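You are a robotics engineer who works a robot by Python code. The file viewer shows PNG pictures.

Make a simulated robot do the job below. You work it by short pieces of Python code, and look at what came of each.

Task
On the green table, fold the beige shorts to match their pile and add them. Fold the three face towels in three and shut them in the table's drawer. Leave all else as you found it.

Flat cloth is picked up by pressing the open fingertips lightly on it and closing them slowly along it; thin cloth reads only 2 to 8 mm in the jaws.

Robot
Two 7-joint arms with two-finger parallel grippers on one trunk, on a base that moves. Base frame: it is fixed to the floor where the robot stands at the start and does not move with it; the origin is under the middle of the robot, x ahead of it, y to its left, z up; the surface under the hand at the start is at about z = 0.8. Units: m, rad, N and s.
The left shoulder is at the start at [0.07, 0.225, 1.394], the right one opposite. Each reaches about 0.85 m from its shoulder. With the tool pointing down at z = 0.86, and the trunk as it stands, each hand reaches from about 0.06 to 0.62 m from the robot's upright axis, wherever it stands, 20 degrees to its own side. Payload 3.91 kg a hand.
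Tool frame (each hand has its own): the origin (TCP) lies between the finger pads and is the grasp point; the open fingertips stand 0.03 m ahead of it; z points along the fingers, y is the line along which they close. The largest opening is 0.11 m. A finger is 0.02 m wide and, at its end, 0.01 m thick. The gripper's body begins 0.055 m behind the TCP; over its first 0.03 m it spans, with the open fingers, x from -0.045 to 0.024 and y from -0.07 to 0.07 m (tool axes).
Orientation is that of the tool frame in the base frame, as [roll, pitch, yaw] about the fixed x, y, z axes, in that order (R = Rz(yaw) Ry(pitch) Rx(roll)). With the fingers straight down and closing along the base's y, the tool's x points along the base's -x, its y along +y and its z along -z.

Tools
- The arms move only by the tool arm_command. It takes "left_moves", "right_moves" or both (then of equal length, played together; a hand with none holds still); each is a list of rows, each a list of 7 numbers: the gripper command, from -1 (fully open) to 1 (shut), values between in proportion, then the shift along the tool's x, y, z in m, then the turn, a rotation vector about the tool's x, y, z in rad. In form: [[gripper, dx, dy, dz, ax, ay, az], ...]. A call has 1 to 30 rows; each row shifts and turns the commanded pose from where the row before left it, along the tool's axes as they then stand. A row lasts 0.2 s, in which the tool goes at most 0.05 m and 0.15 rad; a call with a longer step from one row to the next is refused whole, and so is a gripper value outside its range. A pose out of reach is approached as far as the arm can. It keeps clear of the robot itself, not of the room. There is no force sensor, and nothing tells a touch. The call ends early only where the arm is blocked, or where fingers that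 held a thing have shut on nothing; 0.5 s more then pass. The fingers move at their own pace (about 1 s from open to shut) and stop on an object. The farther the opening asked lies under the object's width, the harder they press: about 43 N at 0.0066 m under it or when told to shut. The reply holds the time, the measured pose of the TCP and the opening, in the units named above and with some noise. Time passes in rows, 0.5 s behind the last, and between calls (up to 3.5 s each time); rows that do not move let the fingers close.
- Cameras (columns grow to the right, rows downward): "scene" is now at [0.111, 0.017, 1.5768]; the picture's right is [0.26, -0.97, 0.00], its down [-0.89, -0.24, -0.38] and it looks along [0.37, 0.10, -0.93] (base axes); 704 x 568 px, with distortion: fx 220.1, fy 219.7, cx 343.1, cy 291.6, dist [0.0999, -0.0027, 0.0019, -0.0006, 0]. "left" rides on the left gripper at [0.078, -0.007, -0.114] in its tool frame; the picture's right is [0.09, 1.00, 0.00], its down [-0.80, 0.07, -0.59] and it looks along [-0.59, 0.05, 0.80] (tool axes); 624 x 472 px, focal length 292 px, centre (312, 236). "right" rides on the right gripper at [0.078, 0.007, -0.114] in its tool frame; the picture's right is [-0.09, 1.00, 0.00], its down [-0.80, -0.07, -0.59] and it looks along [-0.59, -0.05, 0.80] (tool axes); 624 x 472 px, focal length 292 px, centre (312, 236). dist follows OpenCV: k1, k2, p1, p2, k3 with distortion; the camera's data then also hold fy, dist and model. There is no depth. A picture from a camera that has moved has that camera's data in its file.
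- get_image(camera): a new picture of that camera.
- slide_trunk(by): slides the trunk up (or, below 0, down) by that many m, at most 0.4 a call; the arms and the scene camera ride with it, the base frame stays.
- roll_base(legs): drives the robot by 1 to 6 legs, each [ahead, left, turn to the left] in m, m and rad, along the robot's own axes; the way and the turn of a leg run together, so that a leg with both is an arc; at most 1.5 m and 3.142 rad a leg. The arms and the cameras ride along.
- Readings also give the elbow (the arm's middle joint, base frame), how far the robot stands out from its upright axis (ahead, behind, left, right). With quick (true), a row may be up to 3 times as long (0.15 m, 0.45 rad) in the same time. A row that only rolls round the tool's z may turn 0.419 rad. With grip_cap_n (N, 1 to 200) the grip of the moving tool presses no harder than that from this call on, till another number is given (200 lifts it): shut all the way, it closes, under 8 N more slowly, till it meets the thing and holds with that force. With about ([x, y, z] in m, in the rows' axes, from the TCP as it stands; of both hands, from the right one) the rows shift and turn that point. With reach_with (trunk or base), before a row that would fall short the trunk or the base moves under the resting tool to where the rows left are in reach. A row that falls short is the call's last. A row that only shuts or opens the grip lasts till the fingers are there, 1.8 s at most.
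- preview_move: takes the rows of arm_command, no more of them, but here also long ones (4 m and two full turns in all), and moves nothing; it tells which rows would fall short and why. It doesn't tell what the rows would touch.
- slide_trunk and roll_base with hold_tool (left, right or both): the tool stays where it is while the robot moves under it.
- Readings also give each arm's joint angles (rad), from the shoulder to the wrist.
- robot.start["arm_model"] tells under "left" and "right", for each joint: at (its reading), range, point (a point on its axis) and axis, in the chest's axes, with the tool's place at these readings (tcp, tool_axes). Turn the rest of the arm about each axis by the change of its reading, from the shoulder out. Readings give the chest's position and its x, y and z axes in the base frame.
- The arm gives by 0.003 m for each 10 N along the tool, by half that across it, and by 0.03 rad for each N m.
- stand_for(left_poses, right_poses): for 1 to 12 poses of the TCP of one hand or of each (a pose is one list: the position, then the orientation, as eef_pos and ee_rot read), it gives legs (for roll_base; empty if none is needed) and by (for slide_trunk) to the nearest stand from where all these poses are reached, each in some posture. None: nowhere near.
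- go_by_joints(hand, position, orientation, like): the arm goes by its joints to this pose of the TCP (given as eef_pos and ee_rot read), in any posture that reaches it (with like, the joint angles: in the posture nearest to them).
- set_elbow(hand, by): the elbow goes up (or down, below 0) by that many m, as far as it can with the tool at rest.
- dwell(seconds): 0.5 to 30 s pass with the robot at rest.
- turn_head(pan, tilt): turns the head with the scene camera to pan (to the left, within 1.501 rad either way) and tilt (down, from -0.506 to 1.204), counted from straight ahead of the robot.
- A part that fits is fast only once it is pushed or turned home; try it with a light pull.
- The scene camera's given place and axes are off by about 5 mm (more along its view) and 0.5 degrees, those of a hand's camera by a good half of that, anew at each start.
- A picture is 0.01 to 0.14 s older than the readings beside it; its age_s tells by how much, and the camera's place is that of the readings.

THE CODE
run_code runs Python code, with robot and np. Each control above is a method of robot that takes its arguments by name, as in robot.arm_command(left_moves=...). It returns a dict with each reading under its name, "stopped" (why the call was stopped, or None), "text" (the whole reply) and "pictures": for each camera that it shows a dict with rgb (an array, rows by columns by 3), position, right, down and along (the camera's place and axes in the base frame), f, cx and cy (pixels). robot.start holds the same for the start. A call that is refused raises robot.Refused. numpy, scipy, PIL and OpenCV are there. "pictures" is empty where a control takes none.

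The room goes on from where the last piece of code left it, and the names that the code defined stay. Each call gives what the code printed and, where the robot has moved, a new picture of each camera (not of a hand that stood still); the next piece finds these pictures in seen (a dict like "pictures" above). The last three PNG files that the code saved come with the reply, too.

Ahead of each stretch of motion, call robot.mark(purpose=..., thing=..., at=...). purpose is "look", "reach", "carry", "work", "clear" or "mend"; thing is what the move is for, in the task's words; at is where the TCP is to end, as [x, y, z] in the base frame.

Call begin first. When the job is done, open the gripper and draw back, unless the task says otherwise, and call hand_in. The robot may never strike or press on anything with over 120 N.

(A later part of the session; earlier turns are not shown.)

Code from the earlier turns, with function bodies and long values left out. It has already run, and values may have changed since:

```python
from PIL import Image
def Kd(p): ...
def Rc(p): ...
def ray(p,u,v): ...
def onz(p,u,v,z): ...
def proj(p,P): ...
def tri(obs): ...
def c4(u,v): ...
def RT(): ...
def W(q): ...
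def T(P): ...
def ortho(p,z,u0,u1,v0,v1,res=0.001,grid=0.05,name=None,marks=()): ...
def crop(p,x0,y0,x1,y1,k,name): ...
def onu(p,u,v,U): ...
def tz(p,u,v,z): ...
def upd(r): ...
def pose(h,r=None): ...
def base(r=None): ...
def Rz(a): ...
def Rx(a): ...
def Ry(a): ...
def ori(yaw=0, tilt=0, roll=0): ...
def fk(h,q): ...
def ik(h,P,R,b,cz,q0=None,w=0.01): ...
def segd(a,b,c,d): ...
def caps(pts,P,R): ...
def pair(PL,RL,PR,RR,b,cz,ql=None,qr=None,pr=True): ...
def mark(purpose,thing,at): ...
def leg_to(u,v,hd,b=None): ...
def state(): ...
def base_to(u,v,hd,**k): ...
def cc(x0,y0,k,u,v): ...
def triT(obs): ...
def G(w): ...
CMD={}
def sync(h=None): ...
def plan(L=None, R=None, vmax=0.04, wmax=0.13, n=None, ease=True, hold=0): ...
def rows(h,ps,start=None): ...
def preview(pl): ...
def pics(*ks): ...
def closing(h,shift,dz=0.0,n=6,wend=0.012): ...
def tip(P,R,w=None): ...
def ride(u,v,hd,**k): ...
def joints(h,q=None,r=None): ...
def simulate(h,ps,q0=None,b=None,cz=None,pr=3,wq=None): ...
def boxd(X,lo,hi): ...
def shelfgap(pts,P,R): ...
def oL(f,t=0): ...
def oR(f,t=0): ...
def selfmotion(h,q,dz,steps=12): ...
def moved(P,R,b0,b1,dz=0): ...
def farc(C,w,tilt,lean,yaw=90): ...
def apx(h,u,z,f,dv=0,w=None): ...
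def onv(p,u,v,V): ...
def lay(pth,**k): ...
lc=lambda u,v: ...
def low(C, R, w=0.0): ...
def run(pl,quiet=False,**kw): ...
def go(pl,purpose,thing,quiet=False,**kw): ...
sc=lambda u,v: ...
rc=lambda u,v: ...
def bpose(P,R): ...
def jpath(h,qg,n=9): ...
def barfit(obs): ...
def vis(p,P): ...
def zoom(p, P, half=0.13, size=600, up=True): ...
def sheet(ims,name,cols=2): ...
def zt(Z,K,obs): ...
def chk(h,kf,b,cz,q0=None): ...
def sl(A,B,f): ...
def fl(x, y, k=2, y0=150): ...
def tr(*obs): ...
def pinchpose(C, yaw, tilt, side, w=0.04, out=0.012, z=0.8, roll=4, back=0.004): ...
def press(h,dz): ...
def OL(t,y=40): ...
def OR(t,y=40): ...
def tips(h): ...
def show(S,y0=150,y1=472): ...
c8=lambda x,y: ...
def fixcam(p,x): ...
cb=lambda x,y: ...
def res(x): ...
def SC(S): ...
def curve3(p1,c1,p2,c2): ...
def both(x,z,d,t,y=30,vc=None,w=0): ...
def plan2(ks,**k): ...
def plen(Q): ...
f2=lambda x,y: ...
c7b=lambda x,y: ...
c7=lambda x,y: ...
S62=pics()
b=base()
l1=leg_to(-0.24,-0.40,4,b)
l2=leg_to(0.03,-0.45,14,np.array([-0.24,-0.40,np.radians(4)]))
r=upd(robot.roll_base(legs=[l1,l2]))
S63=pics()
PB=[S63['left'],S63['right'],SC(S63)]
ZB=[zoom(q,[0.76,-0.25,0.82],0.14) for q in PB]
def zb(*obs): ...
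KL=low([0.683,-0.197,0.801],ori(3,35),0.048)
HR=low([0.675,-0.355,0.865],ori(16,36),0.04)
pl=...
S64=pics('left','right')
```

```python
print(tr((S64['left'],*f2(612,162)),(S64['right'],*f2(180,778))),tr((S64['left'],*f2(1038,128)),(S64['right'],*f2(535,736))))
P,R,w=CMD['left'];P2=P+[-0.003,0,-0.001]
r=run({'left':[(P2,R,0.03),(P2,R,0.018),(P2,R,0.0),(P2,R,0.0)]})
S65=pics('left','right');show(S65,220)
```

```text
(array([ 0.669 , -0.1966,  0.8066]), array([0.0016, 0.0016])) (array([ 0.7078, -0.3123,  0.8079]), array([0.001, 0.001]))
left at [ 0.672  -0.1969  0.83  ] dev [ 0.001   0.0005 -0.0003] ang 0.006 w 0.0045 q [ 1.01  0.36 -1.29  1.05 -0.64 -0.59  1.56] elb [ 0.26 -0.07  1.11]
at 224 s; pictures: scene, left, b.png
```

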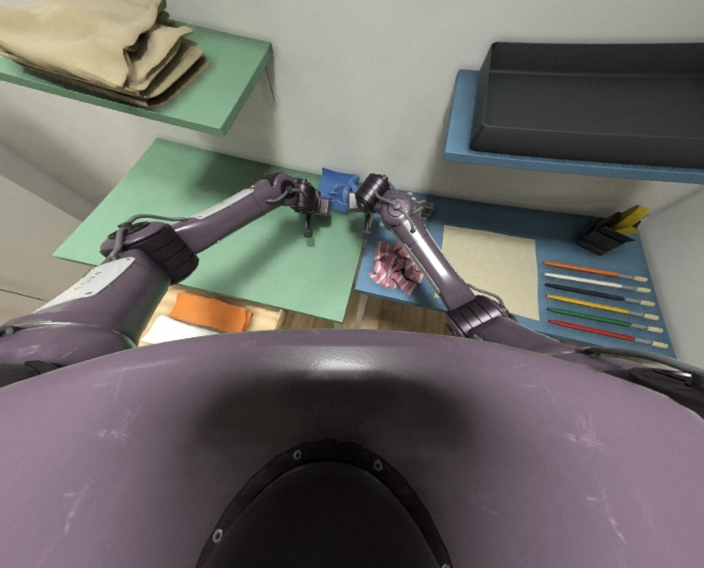

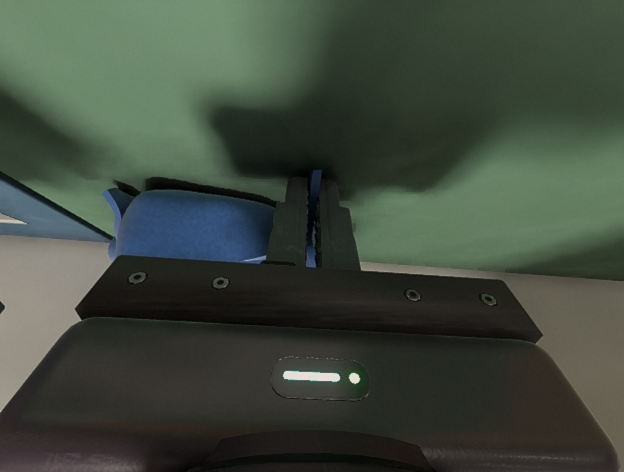

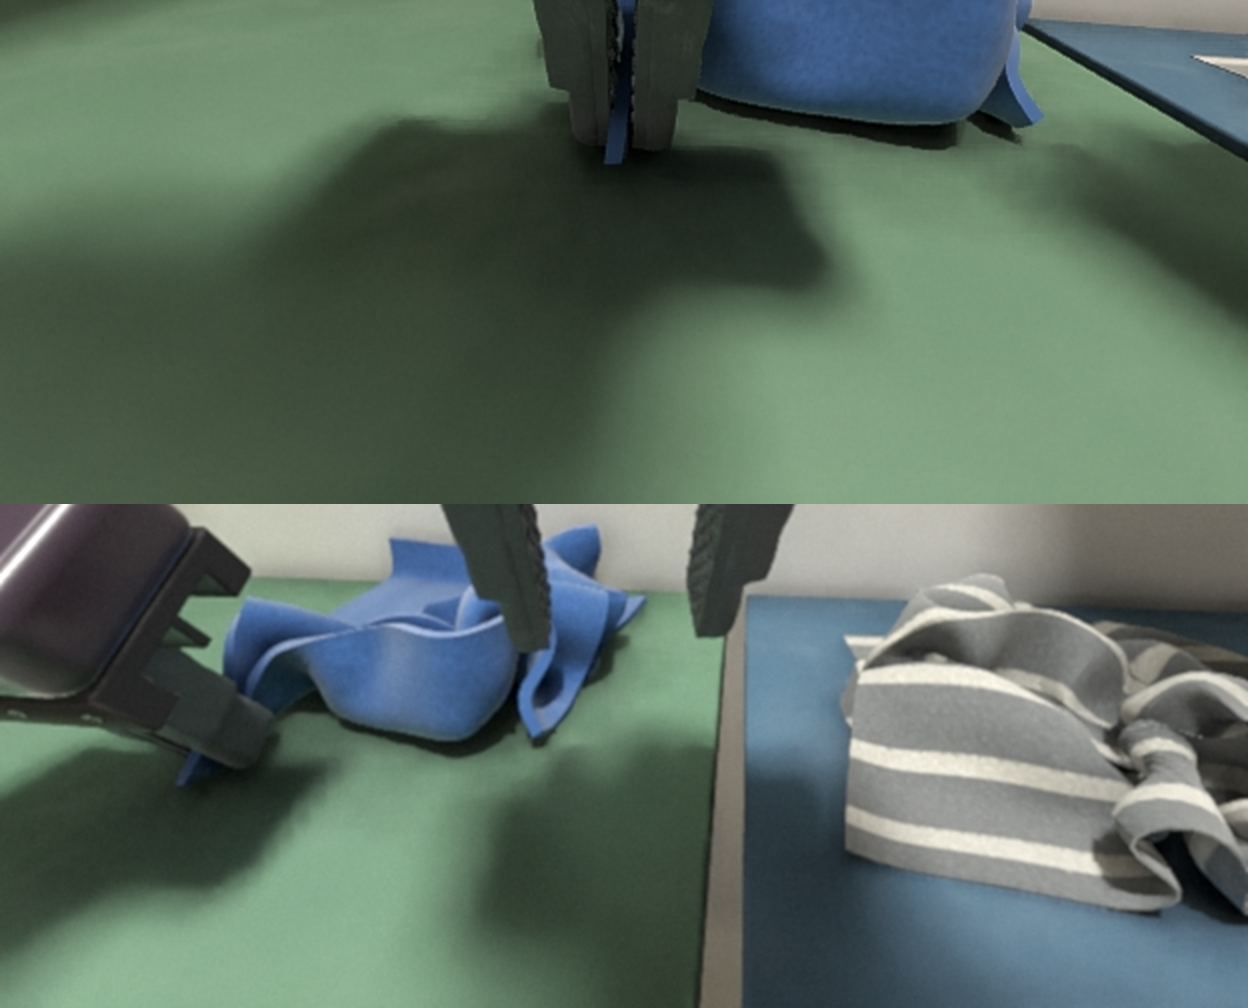

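```python
KL2=low([0.65,-0.145,0.808],ori(3,41),0.0)
KR=low([0.722,-0.312,0.8005],ori(10,34),0.034)
HR2=(KR[0]+[-0.022,-0.006,0.022],KR[1],0.034)
pl=plan(L=[KL2,KL2],R=[((CMD['right'][0]+HR2[0])/2+[0,-0.01,0],sl(CMD['right'][1],KR[1],.5),0.036),HR2],vmax=0.028)
o=simulate('left',pl['left'])
assert min(shelfgap(x[3],x[4],x[5]) for x in o)>0.045
go(pl,'reach','blue face towel')
S66=pics('left','right');show(S66,220)
```

```text
0 [ 0.66 -0.18  0.83] q [ 1.    0.4  -1.3   1.08 -0.6  -0.58  1.55] e 0.000 0.00 elb [ 0.25 -0.06  1.11] j5 [ 0.51 -0.15  1.03] j6 [ 0.55 -0.19  0.98] shelf gap 0.070
3 [ 0.64 -0.15  0.84] q [ 0.95  0.58 -1.32  1.27 -0.48 -0.56  1.52] e 0.000 0.00 elb [ 0.21 -0.02  1.11] j5 [ 0.47 -0.11  1.03] j6 [ 0.51 -0.15  0.98] shelf gap 0.075
4 [ 0.64 -0.15  0.84] q [ 0.95  0.58 -1.32  1.27 -0.48 -0.56  1.52] e 0.000 0.00 elb [ 0.21 -0.02  1.11] j5 [ 0.47 -0.11  1.03] j6 [ 0.51 -0.15  0.98] shelf gap 0.075
5 rows: every row is in reach
left at [ 0.639  -0.1451  0.8376] dev [0.0011 0.0006 0.0004] ang 0.002 w 0.0045 q [ 0.95  0.61 -1.33  1.31 -0.48 -0.57  1.53] elb [ 0.21 -0.01  1.11]
right at [ 0.6918 -0.3195  0.8527] dev [ 0.0002 -0.     -0.0003] ang 0.006 w 0.0346 q [ 0.66  0.06 -0.73  1.11 -0.12 -1.13  0.9 ] elb [ 0.34 -0.61  1.03]
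at 226 s; pictures: scene, right, left, b.png
```

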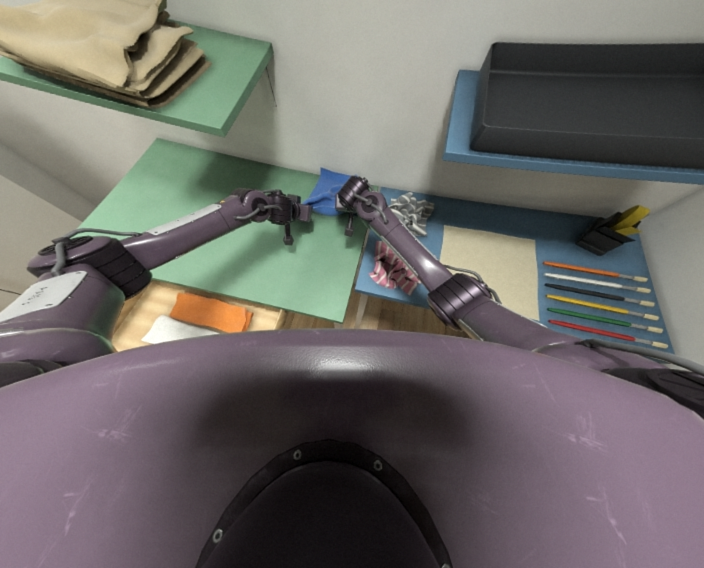

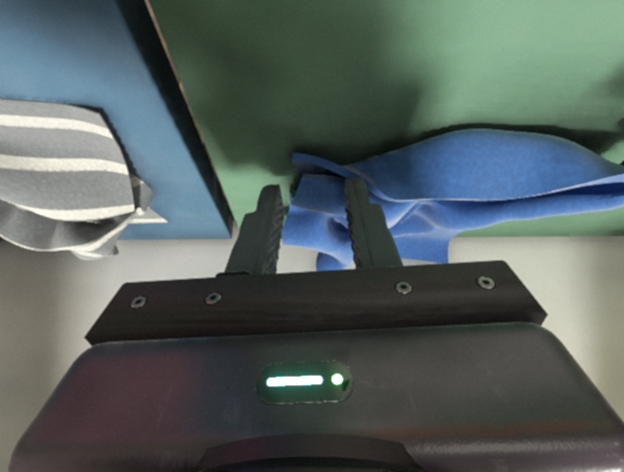

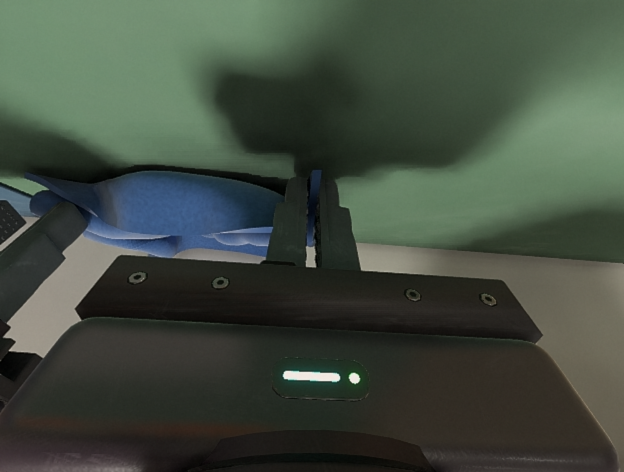

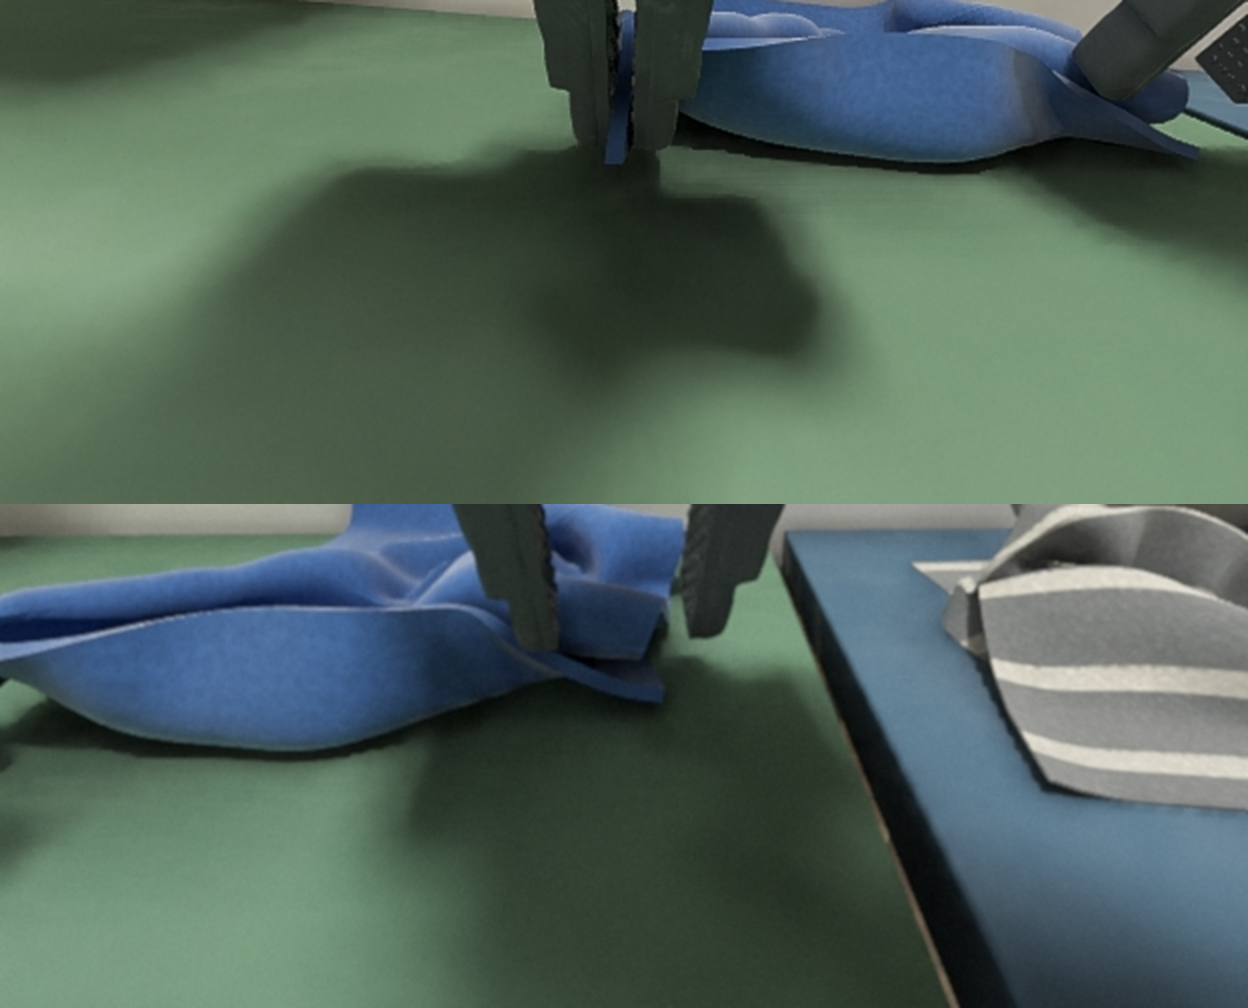

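```python
L_,R_=S66['left'],S66['right']
Z=[zoom(L_,[0.72,-0.305,0.815],0.045),zoom(R_,[0.72,-0.305,0.815],0.045)]
sheet([z[0] for z in Z],'a.png')
print('tip',tr((L_,*f2(1197,153)),(R_,*f2(661,696))))
print('fold',tr((L_,*f2(1172,120)),(R_,*f2(641,659))))
eL=[f2(*a) for a in [(1190,150),(1150,130),(1110,108),(1075,88),(1040,63),(1000,45),(950,35)]]
eR=[f2(*a) for a in [(660,695),(620,686),(570,670),(520,647),(480,617),(440,606),(380,608),(250,607),(150,622)]]
print(curve3(L_,eL,R_,eR).round(3))
print(tips('left'),tips('right'))
```

```text
tip (array([ 0.7052, -0.3275,  0.8035]), array([0.0009, 0.0009]))
fold (array([ 0.7103, -0.3217,  0.8123]), array([0.0009, 0.0009]))
[[ 0.707 -0.327  0.803  0.001]
 [ 0.705 -0.312  0.809  0.   ]
 [ 0.704 -0.298  0.816  0.   ]
 [ 0.705 -0.287  0.821  0.   ]
 [ 0.708 -0.277  0.828  0.   ]
 [ 0.701 -0.26   0.834  0.   ]
 [ 0.694 -0.241  0.837  0.   ]]
[ 0.6587 -0.144   0.815 ] [ 0.7084 -0.3167  0.8279]
at 226 s; pictures: a.png
```

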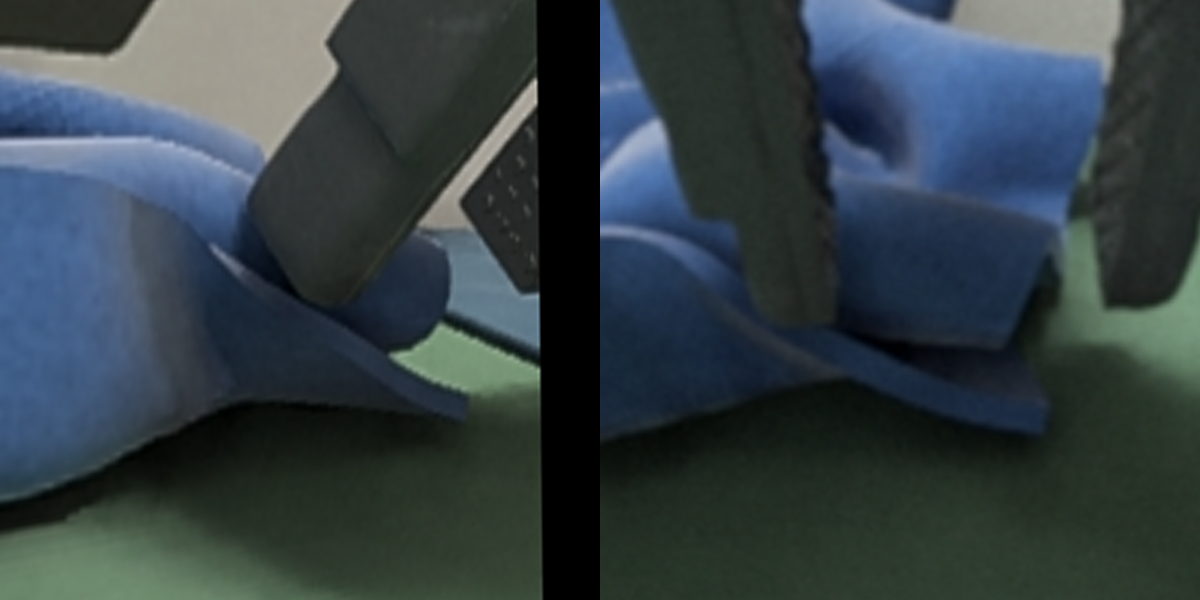

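```python
pl=plan(L=[tip([0.625,-0.165,0.875],ori(0,43),0),tip([0.575,-0.205,1.0],ori(-8,50),0),tip([0.555,-0.225,1.13],ori(-15,58),0)],
        R=[tip([0.66,-0.36,0.875],ori(18,38),0.04),tip([0.59,-0.41,0.905],ori(32,48),0.045),tip([0.54,-0.41,0.92],ori(45,56),0.05)],vmax=0.04)
o=simulate('left',pl['left']);o2=simulate('right',pl['right'])
assert min(shelfgap(x[3],x[4],x[5]) for x in o)>0.045
go(pl,'carry','blue face towel',hand='left')
S67=pics();show(S67,120)
Image.fromarray(zoom(SC(S67),[0.57,-0.24,0.96],0.22,900)[0]).save('a.png')
```

```text
0 [ 0.63 -0.15  0.85] q [ 0.95  0.62 -1.32  1.35 -0.5  -0.59  1.55] e 0.000 0.00 elb [ 0.21 -0.01  1.11] j5 [ 0.46 -0.12  1.04] j6 [ 0.5  -0.16  0.99] shelf gap 0.075
3 [ 0.58 -0.18  0.95] q [ 0.99  0.82 -1.24  1.78 -0.66 -0.69  1.67] e 0.000 0.00 elb [0.17 0.03 1.14] j5 [ 0.41 -0.13  1.13] j6 [ 0.44 -0.17  1.08] shelf gap 0.093
6 [ 0.54 -0.21  1.06] q [ 1.09  0.94 -1.11  2.07 -0.85 -0.64  1.81] e 0.000 0.00 elb [0.15 0.05 1.17] j5 [ 0.36 -0.13  1.22] j6 [ 0.39 -0.18  1.18] shelf gap 0.083
9 [ 0.53 -0.22  1.15] q [ 1.2   0.99 -1.    2.16 -0.97 -0.52  1.91] e 0.000 0.00 elb [0.15 0.06 1.2 ] j5 [ 0.34 -0.13  1.29] j6 [ 0.37 -0.18  1.25] shelf gap 0.111
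0 [ 0.68 -0.33  0.87] q [ 0.61  0.11 -0.69  1.21 -0.17 -1.16  0.88] e 0.000 0.00 elb [ 0.33 -0.62  1.02] j5 [ 0.53 -0.42  1.02] j6 [ 0.57 -0.35  1.02] shelf gap 0.253
3 [ 0.61 -0.4   0.91] q [ 0.28  0.35 -0.51  1.79 -0.37 -1.14  0.83] e 0.000 0.00 elb [ 0.27 -0.72  0.99] j5 [ 0.46 -0.52  1.05] j6 [ 0.49 -0.45  1.05] shelf gap 0.311
6 [ 0.55 -0.42  0.93] q [ 0.04  0.55 -0.42  2.06 -0.43 -0.88  0.79] e 0.000 0.00 elb [ 0.22 -0.79  1.  ] j5 [ 0.41 -0.58  1.05] j6 [ 0.43 -0.51  1.05] shelf gap 0.358
9 [ 0.52 -0.43  0.94] q [-0.07  0.65 -0.38  2.14 -0.43 -0.68  0.75] e 0.000 0.00 elb [ 0.2  -0.82  1.01] j5 [ 0.39 -0.61  1.05] j6 [ 0.41 -0.54  1.04] shelf gap 0.376
10 rows: every row is in reach
left at [ 0.5309 -0.2186  1.146 ] dev [ 0.0004 -0.0002  0.0001] ang 0.002 w 0.0045 q [ 1.21  1.   -0.99  2.18 -0.98 -0.52  1.92] elb [0.14 0.06 1.2 ]
right at [ 0.5229 -0.4274  0.9366] dev [ 0.0005  0.0002 -0.0002] ang 0.003 w 0.0509 q [-0.06  0.68 -0.41  2.16 -0.39 -0.69  0.76] elb [ 0.2  -0.83  1.01]
at 229 s; pictures: scene, right, left, b.png, a.png
```

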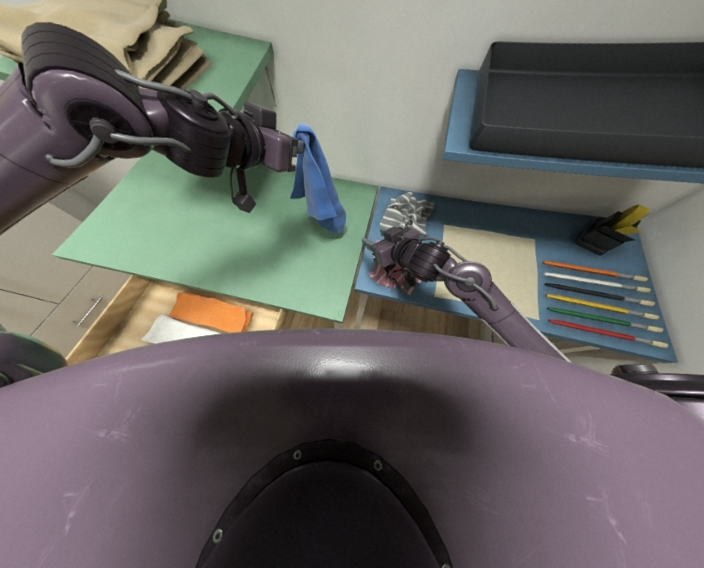

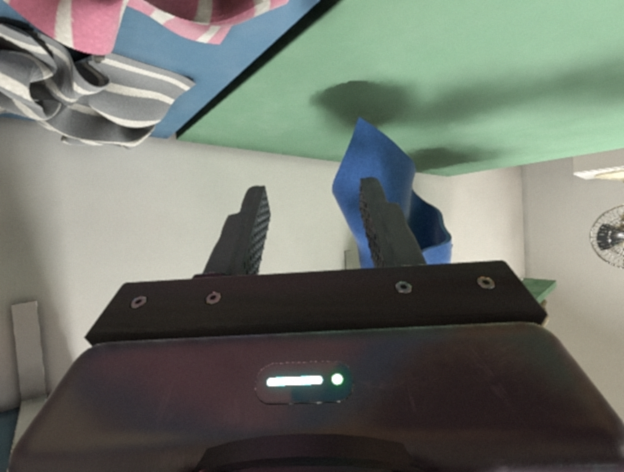

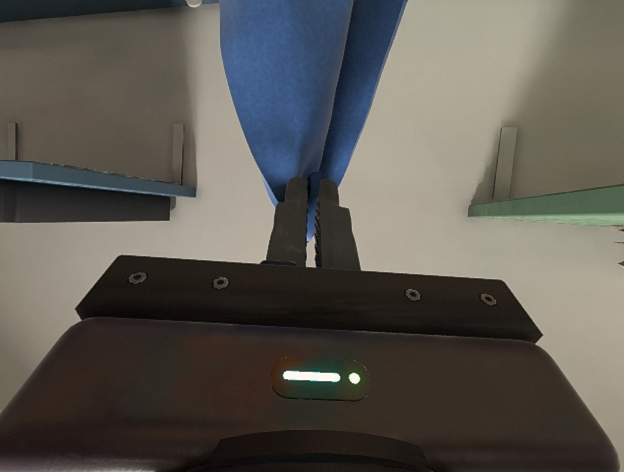

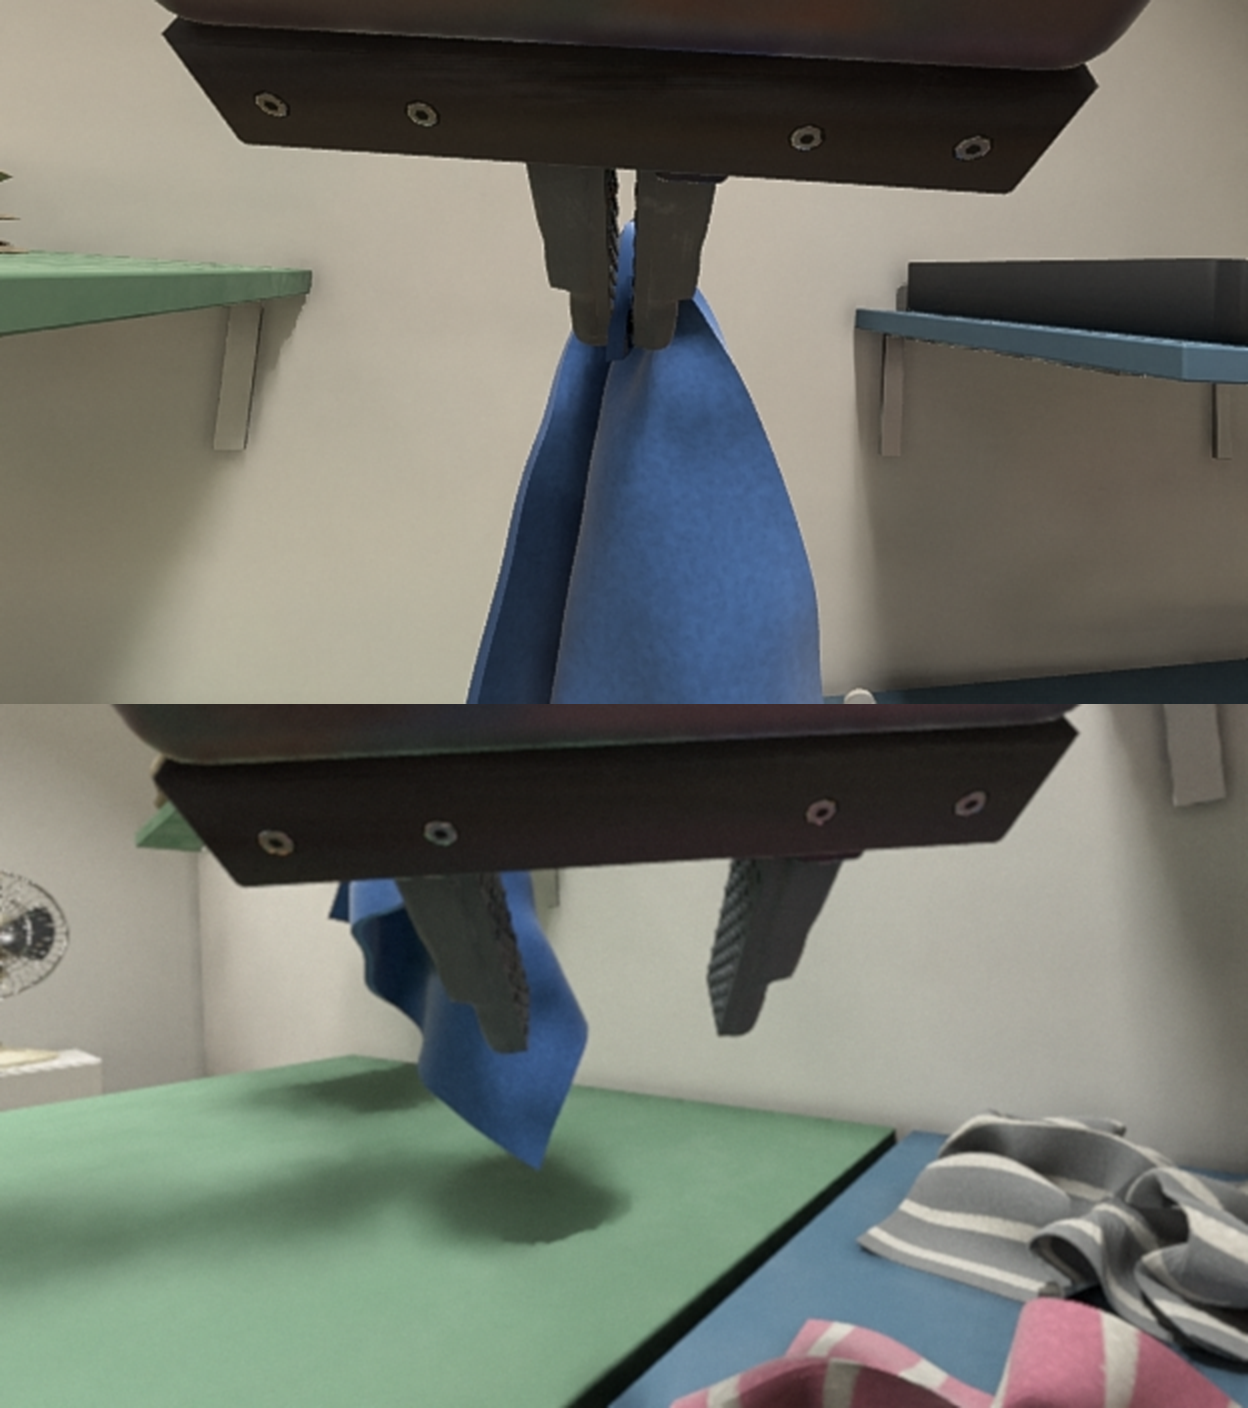

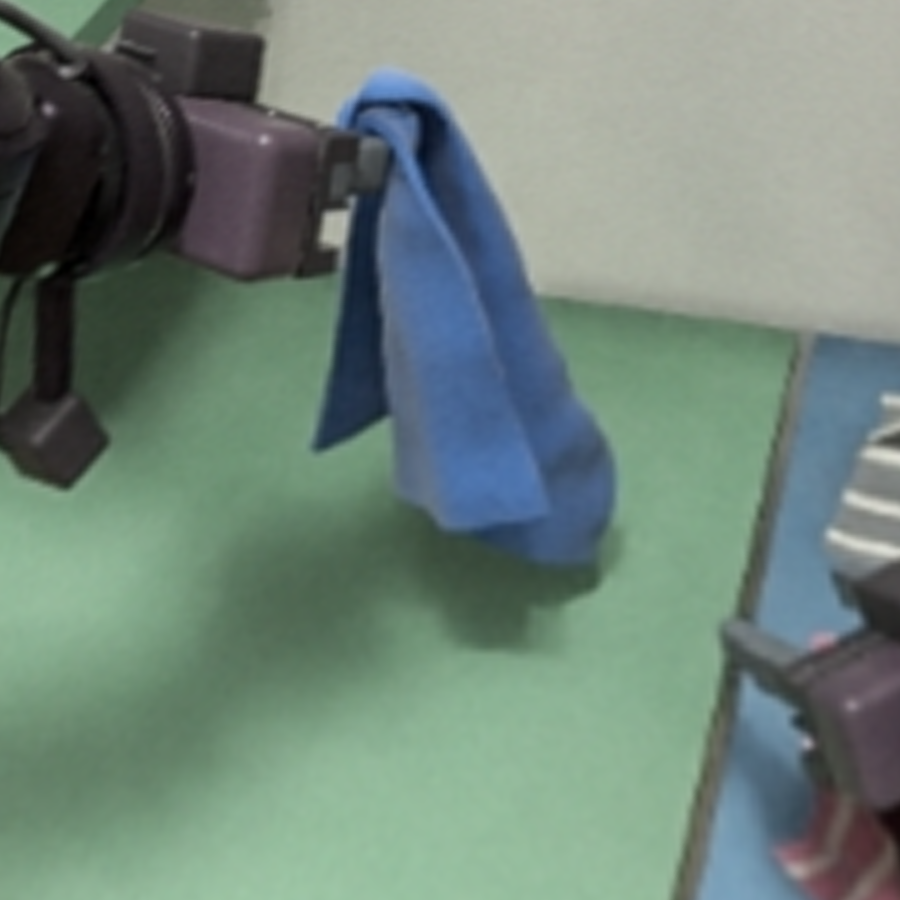

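```python
p=SC(S67);L_,R_=S67['left'],S67['right'];Zs=zoom(p,[0.57,-0.24,0.96],0.22,900);f3=lambda x,y:fl(x,y%704,2,120)
print('flap left',tr((p,*Zs[1](450,528)),(R_,*f3(354,930))))
print('flap back',tr((p,*Zs[1](400,492)),(R_,*f3(368,985))))
print('bottom',tr((p,*Zs[1](590,565)),(R_,*f3(540,1170))))
print('FL',tr((p,*Zs[1](315,450)),(R_,*f3(330,918))))
for z in (0.89,0.91,0.93,0.95,0.97):
    X=tz(p,*Zs[1](548,515),z);uv=proj(R_,W(X))[0];print(X.round(3),round(np.linalg.norm(X-tips('left')),3),'in right pic',((623-uv[0])*2).round(),((471-uv[1]-120)*2+704).round())
Image.fromarray(zoom(R_,[0.56,-0.25,0.91],0.10,900)[0]).save('a.png')
```

```text
flap left (array([ 0.5316, -0.2549,  0.9545]), array([0.004, 0.004]))
flap back (array([ 0.56  , -0.2135,  0.9311]), array([0.0008, 0.0008]))
bottom (array([ 0.6034, -0.297 ,  0.8392]), array([0.004, 0.004]))
FL (array([ 0.5518, -0.1792,  0.9678]), array([0.0034, 0.0034]))
[ 0.597 -0.279  0.89 ] 0.25 in right pic 506.0 1058.0
[ 0.581 -0.285  0.91 ] 0.229 in right pic 483.0 1022.0
[ 0.565 -0.29   0.93 ] 0.211 in right pic 457.0 982.0
[ 0.549 -0.295  0.95 ] 0.193 in right pic 429.0 937.0
[ 0.533 -0.301  0.97 ] 0.178 in right pic 396.0 886.0
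at 229 s; pictures: a.png
```

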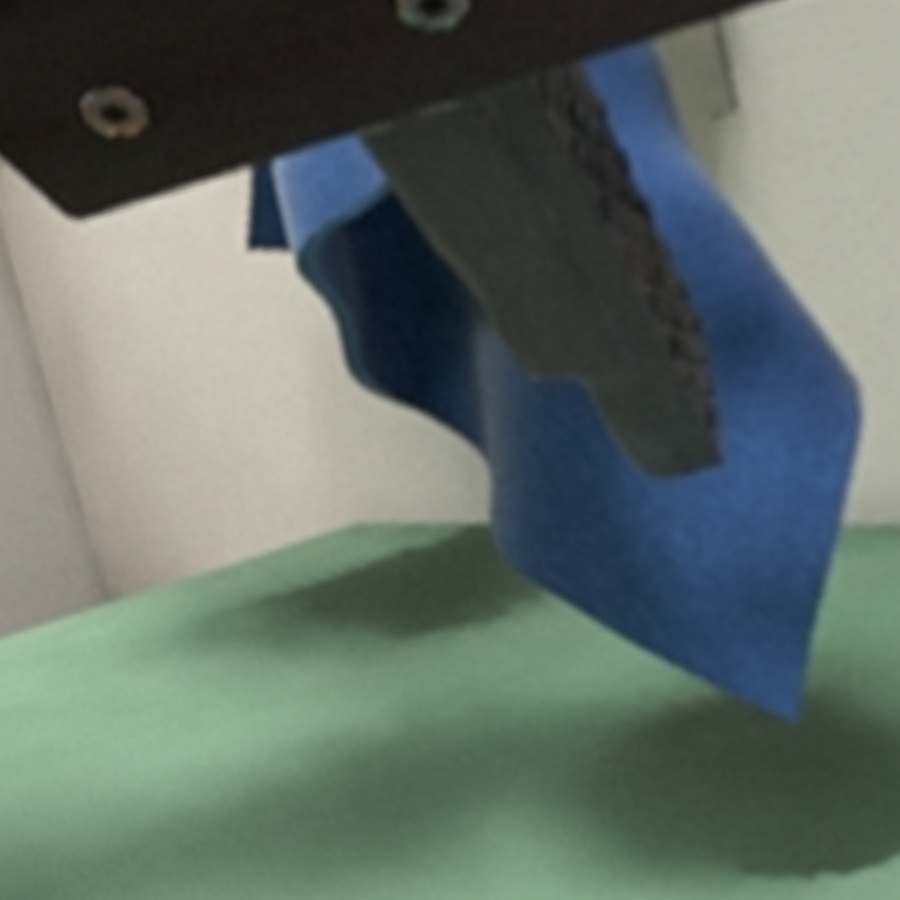

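```python
RG=ori(82,76)
pl=plan(R=[tip([0.531,-0.338,0.983],RG,0.04)],vmax=0.04)
o2=simulate('right',pl['right'])
go(pl,'reach','blue face towel')
S68=pics();show(S68,120)
Zs=zoom(SC(S68),[0.55,-0.28,0.98],0.12,900);Image.fromarray(Zs[0]).save('a.png')
```

```text
0 [ 0.52 -0.42  0.94] q [-0.04  0.69 -0.39  2.13 -0.46 -0.6   0.79] e 0.000 0.00 elb [ 0.21 -0.83  1.02] j5 [ 0.39 -0.61  1.05] j6 [ 0.42 -0.54  1.04] shelf gap 0.367
3 [ 0.53 -0.39  0.97] q [ 0.1   0.7  -0.38  1.99 -0.66 -0.17  0.75] e 0.000 0.00 elb [ 0.24 -0.82  1.02] j5 [ 0.44 -0.62  1.06] j6 [ 0.46 -0.55  1.04] shelf gap 0.321
6 [ 0.53 -0.37  0.99] q [ 0.26  0.67 -0.43  1.83 -0.79  0.12  0.65] e 0.000 0.00 elb [ 0.27 -0.8   1.02] j5 [ 0.49 -0.62  1.06] j6 [ 0.5  -0.55  1.04] shelf gap 0.290
7 rows: every row is in reach
right at [ 0.5271 -0.3672  0.9904] dev [ 0.0002 -0.0003  0.0001] ang 0.005 w 0.0418 q [ 0.24  0.67 -0.43  1.86 -0.78  0.1   0.66] elb [ 0.27 -0.81  1.02]
at 235 s; pictures: scene, right, b.png, a.png
```

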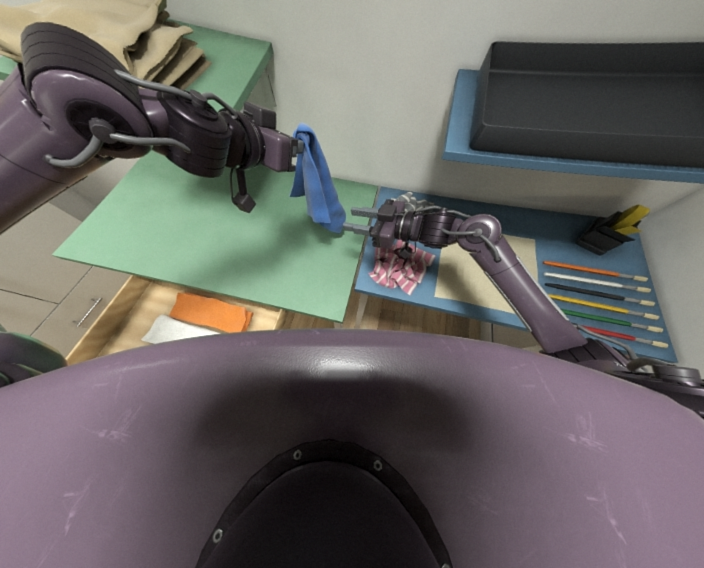

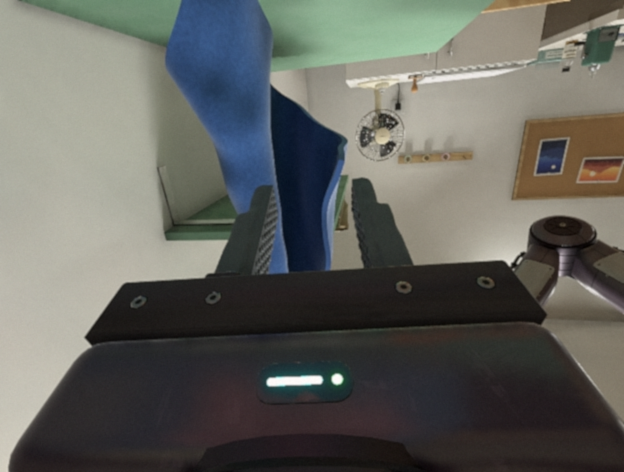

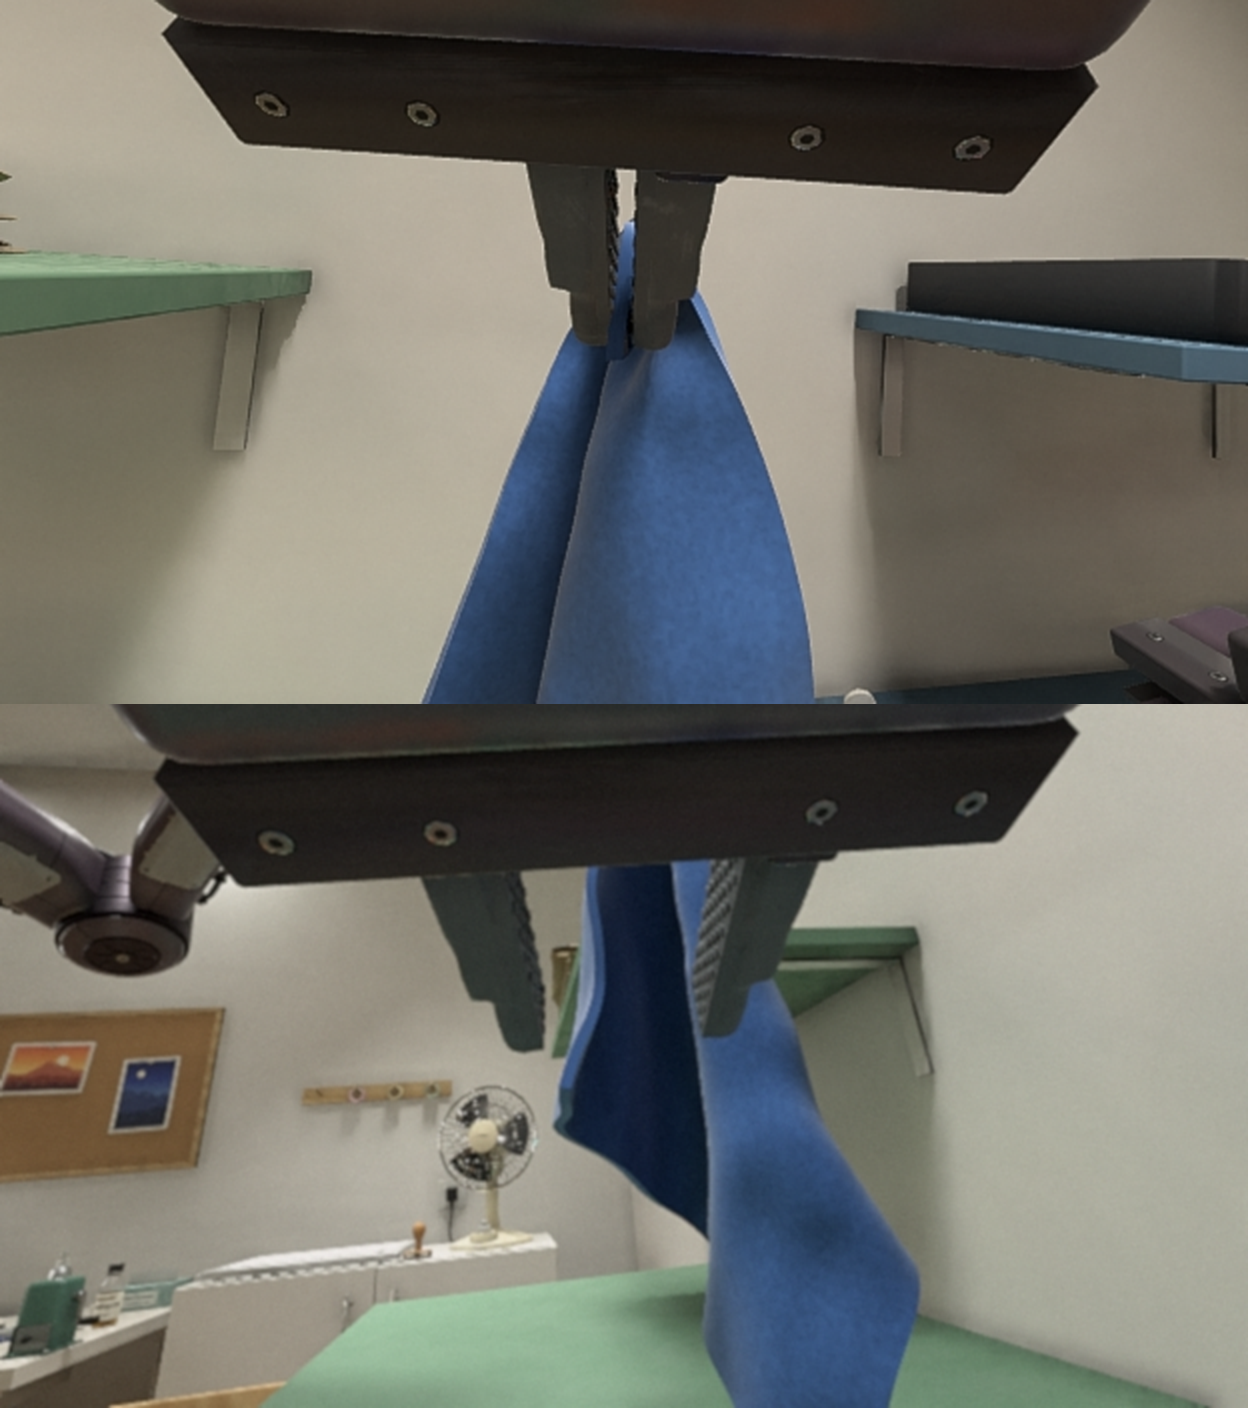

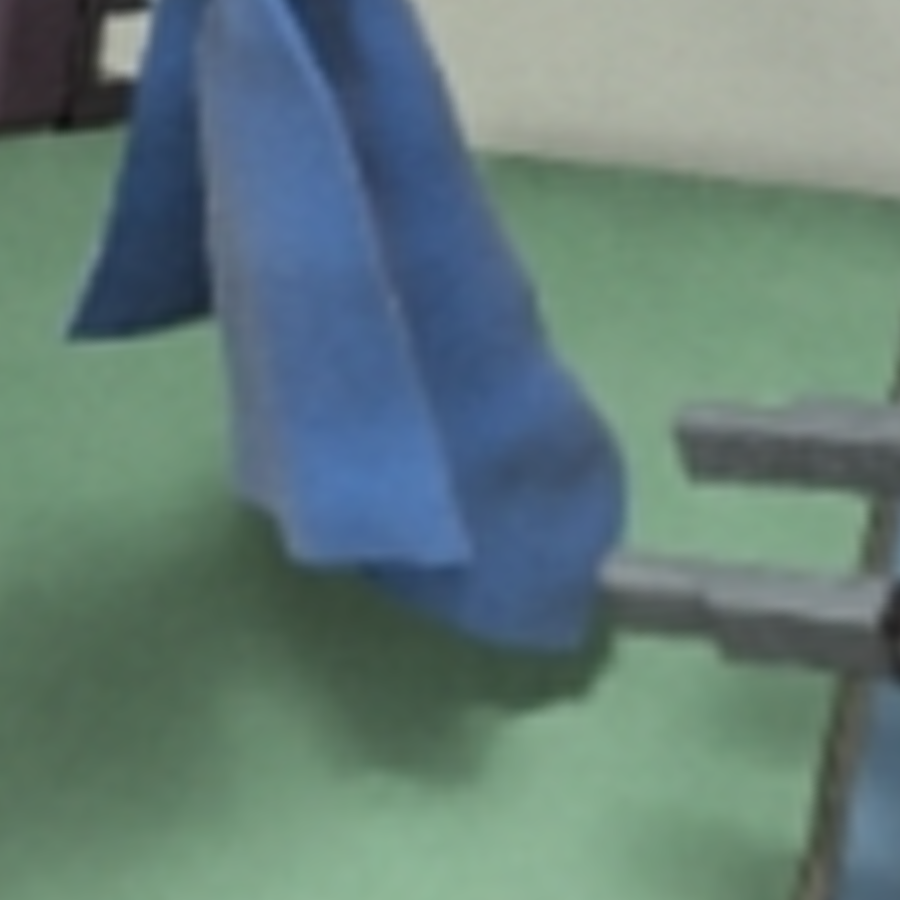

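```python
p=SC(S68);R_=S68['right']
print('NR',tr((p,*Zs[1](470,562)),(R_,*f3(567,1088))))
eS=[Zs[1](*a) for a in [(470,562),(445,480),(415,370),(385,260),(350,150),(320,70)]]
print(curve3(R_,[f3(*a) for a in [(567,1088),(580,1045),(595,1000),(598,950),(594,900)]],p,eS).round(3))
S69=pics();Z2=zoom(SC(S69),[0.55,-0.28,0.98],0.12,600)
sheet([zoom(SC(S68),[0.55,-0.28,0.98],0.12,600)[0],Z2[0],zoom(S68['right'],[0.54,-0.29,0.97],0.06)[0],zoom(S69['right'],[0.54,-0.29,0.97],0.06)[0]],'a.png');print(tips('right'))
```

```text
NR (array([ 0.5196, -0.2928,  0.9709]), array([0.001, 0.001]))
[[ 0.52  -0.293  0.971  0.002]
 [ 0.524 -0.289  0.985  0.   ]
 [ 0.532 -0.283  1.003  0.   ]
 [ 0.535 -0.279  1.025  0.   ]
 [ 0.535 -0.277  1.048  0.   ]]
[ 0.5311 -0.3383  0.9831]
at 236 s; pictures: a.png
```

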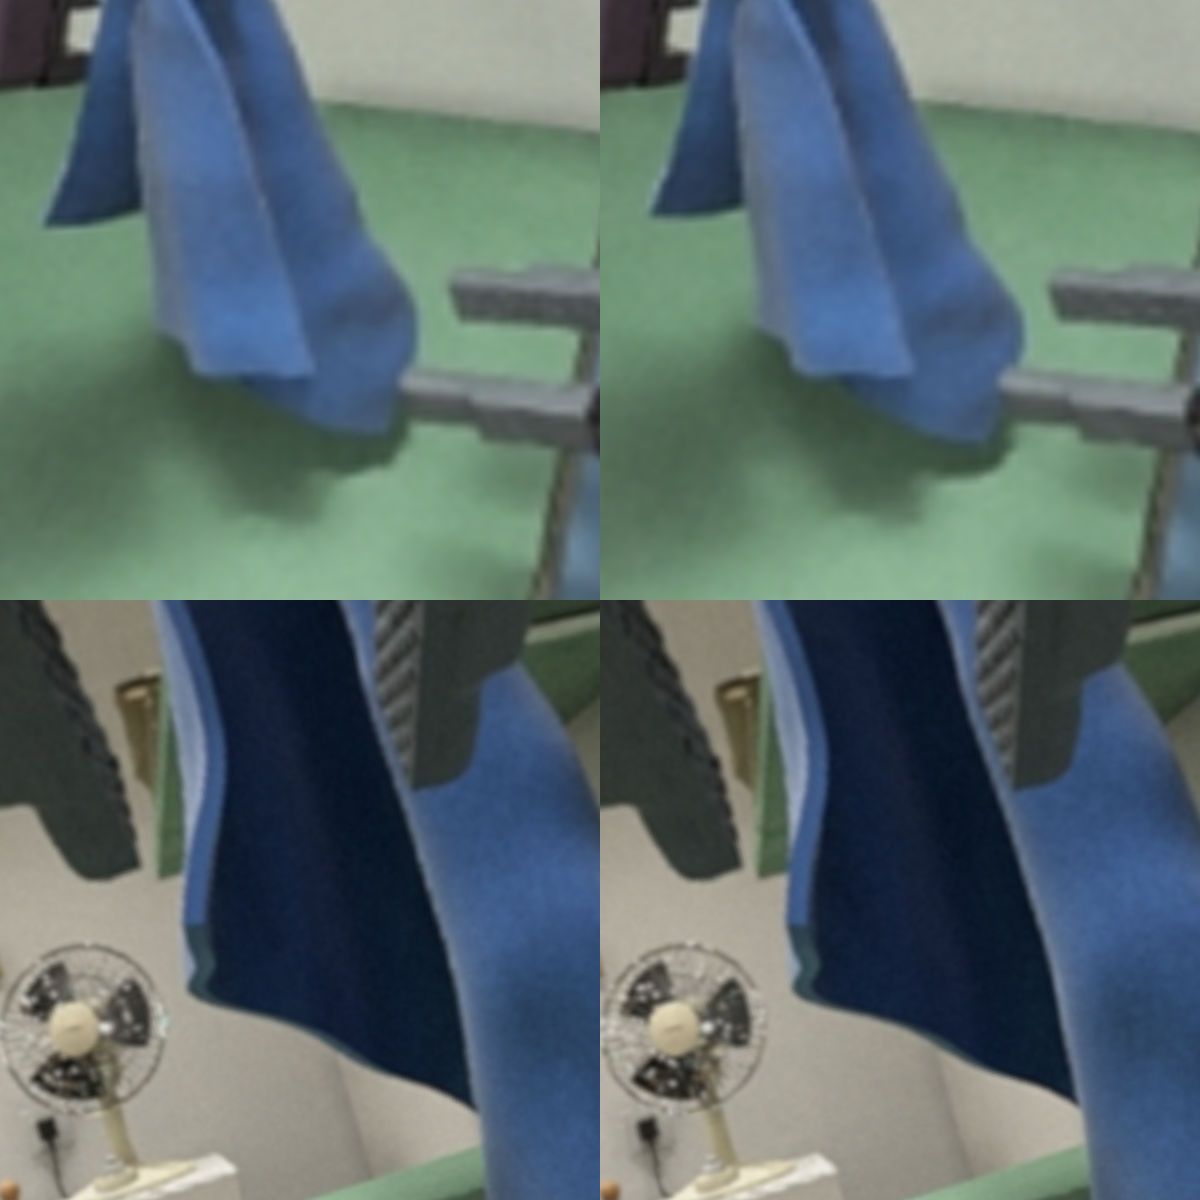

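```python
K=tip([0.526,-0.273,0.976],RG,0.036)
pl=plan(R=[tip([0.523,-0.305,0.980],RG,0.038),K],vmax=0.025)
pl['right']+=[(K[0],RG,0.02),(K[0],RG,0.0),(K[0],RG,0.0)]
go(pl,'reach','blue face towel')
S70=pics();show(S70,120)
Zs=zoom(SC(S70),[0.55,-0.28,0.98],0.12,900);Image.fromarray(Zs[0]).save('a.png')
```

```text
7 rows: every row is in reach
right at [ 0.522  -0.3014  0.9827] dev [ 0.0001  0.0004 -0.0006] ang 0.004 w 0.0026 q [ 0.33  0.51 -0.55  1.78 -0.74 -0.02  0.6 ] elb [ 0.29 -0.76  1.01]
at 239 s; pictures: scene, right, b.png, a.png
```

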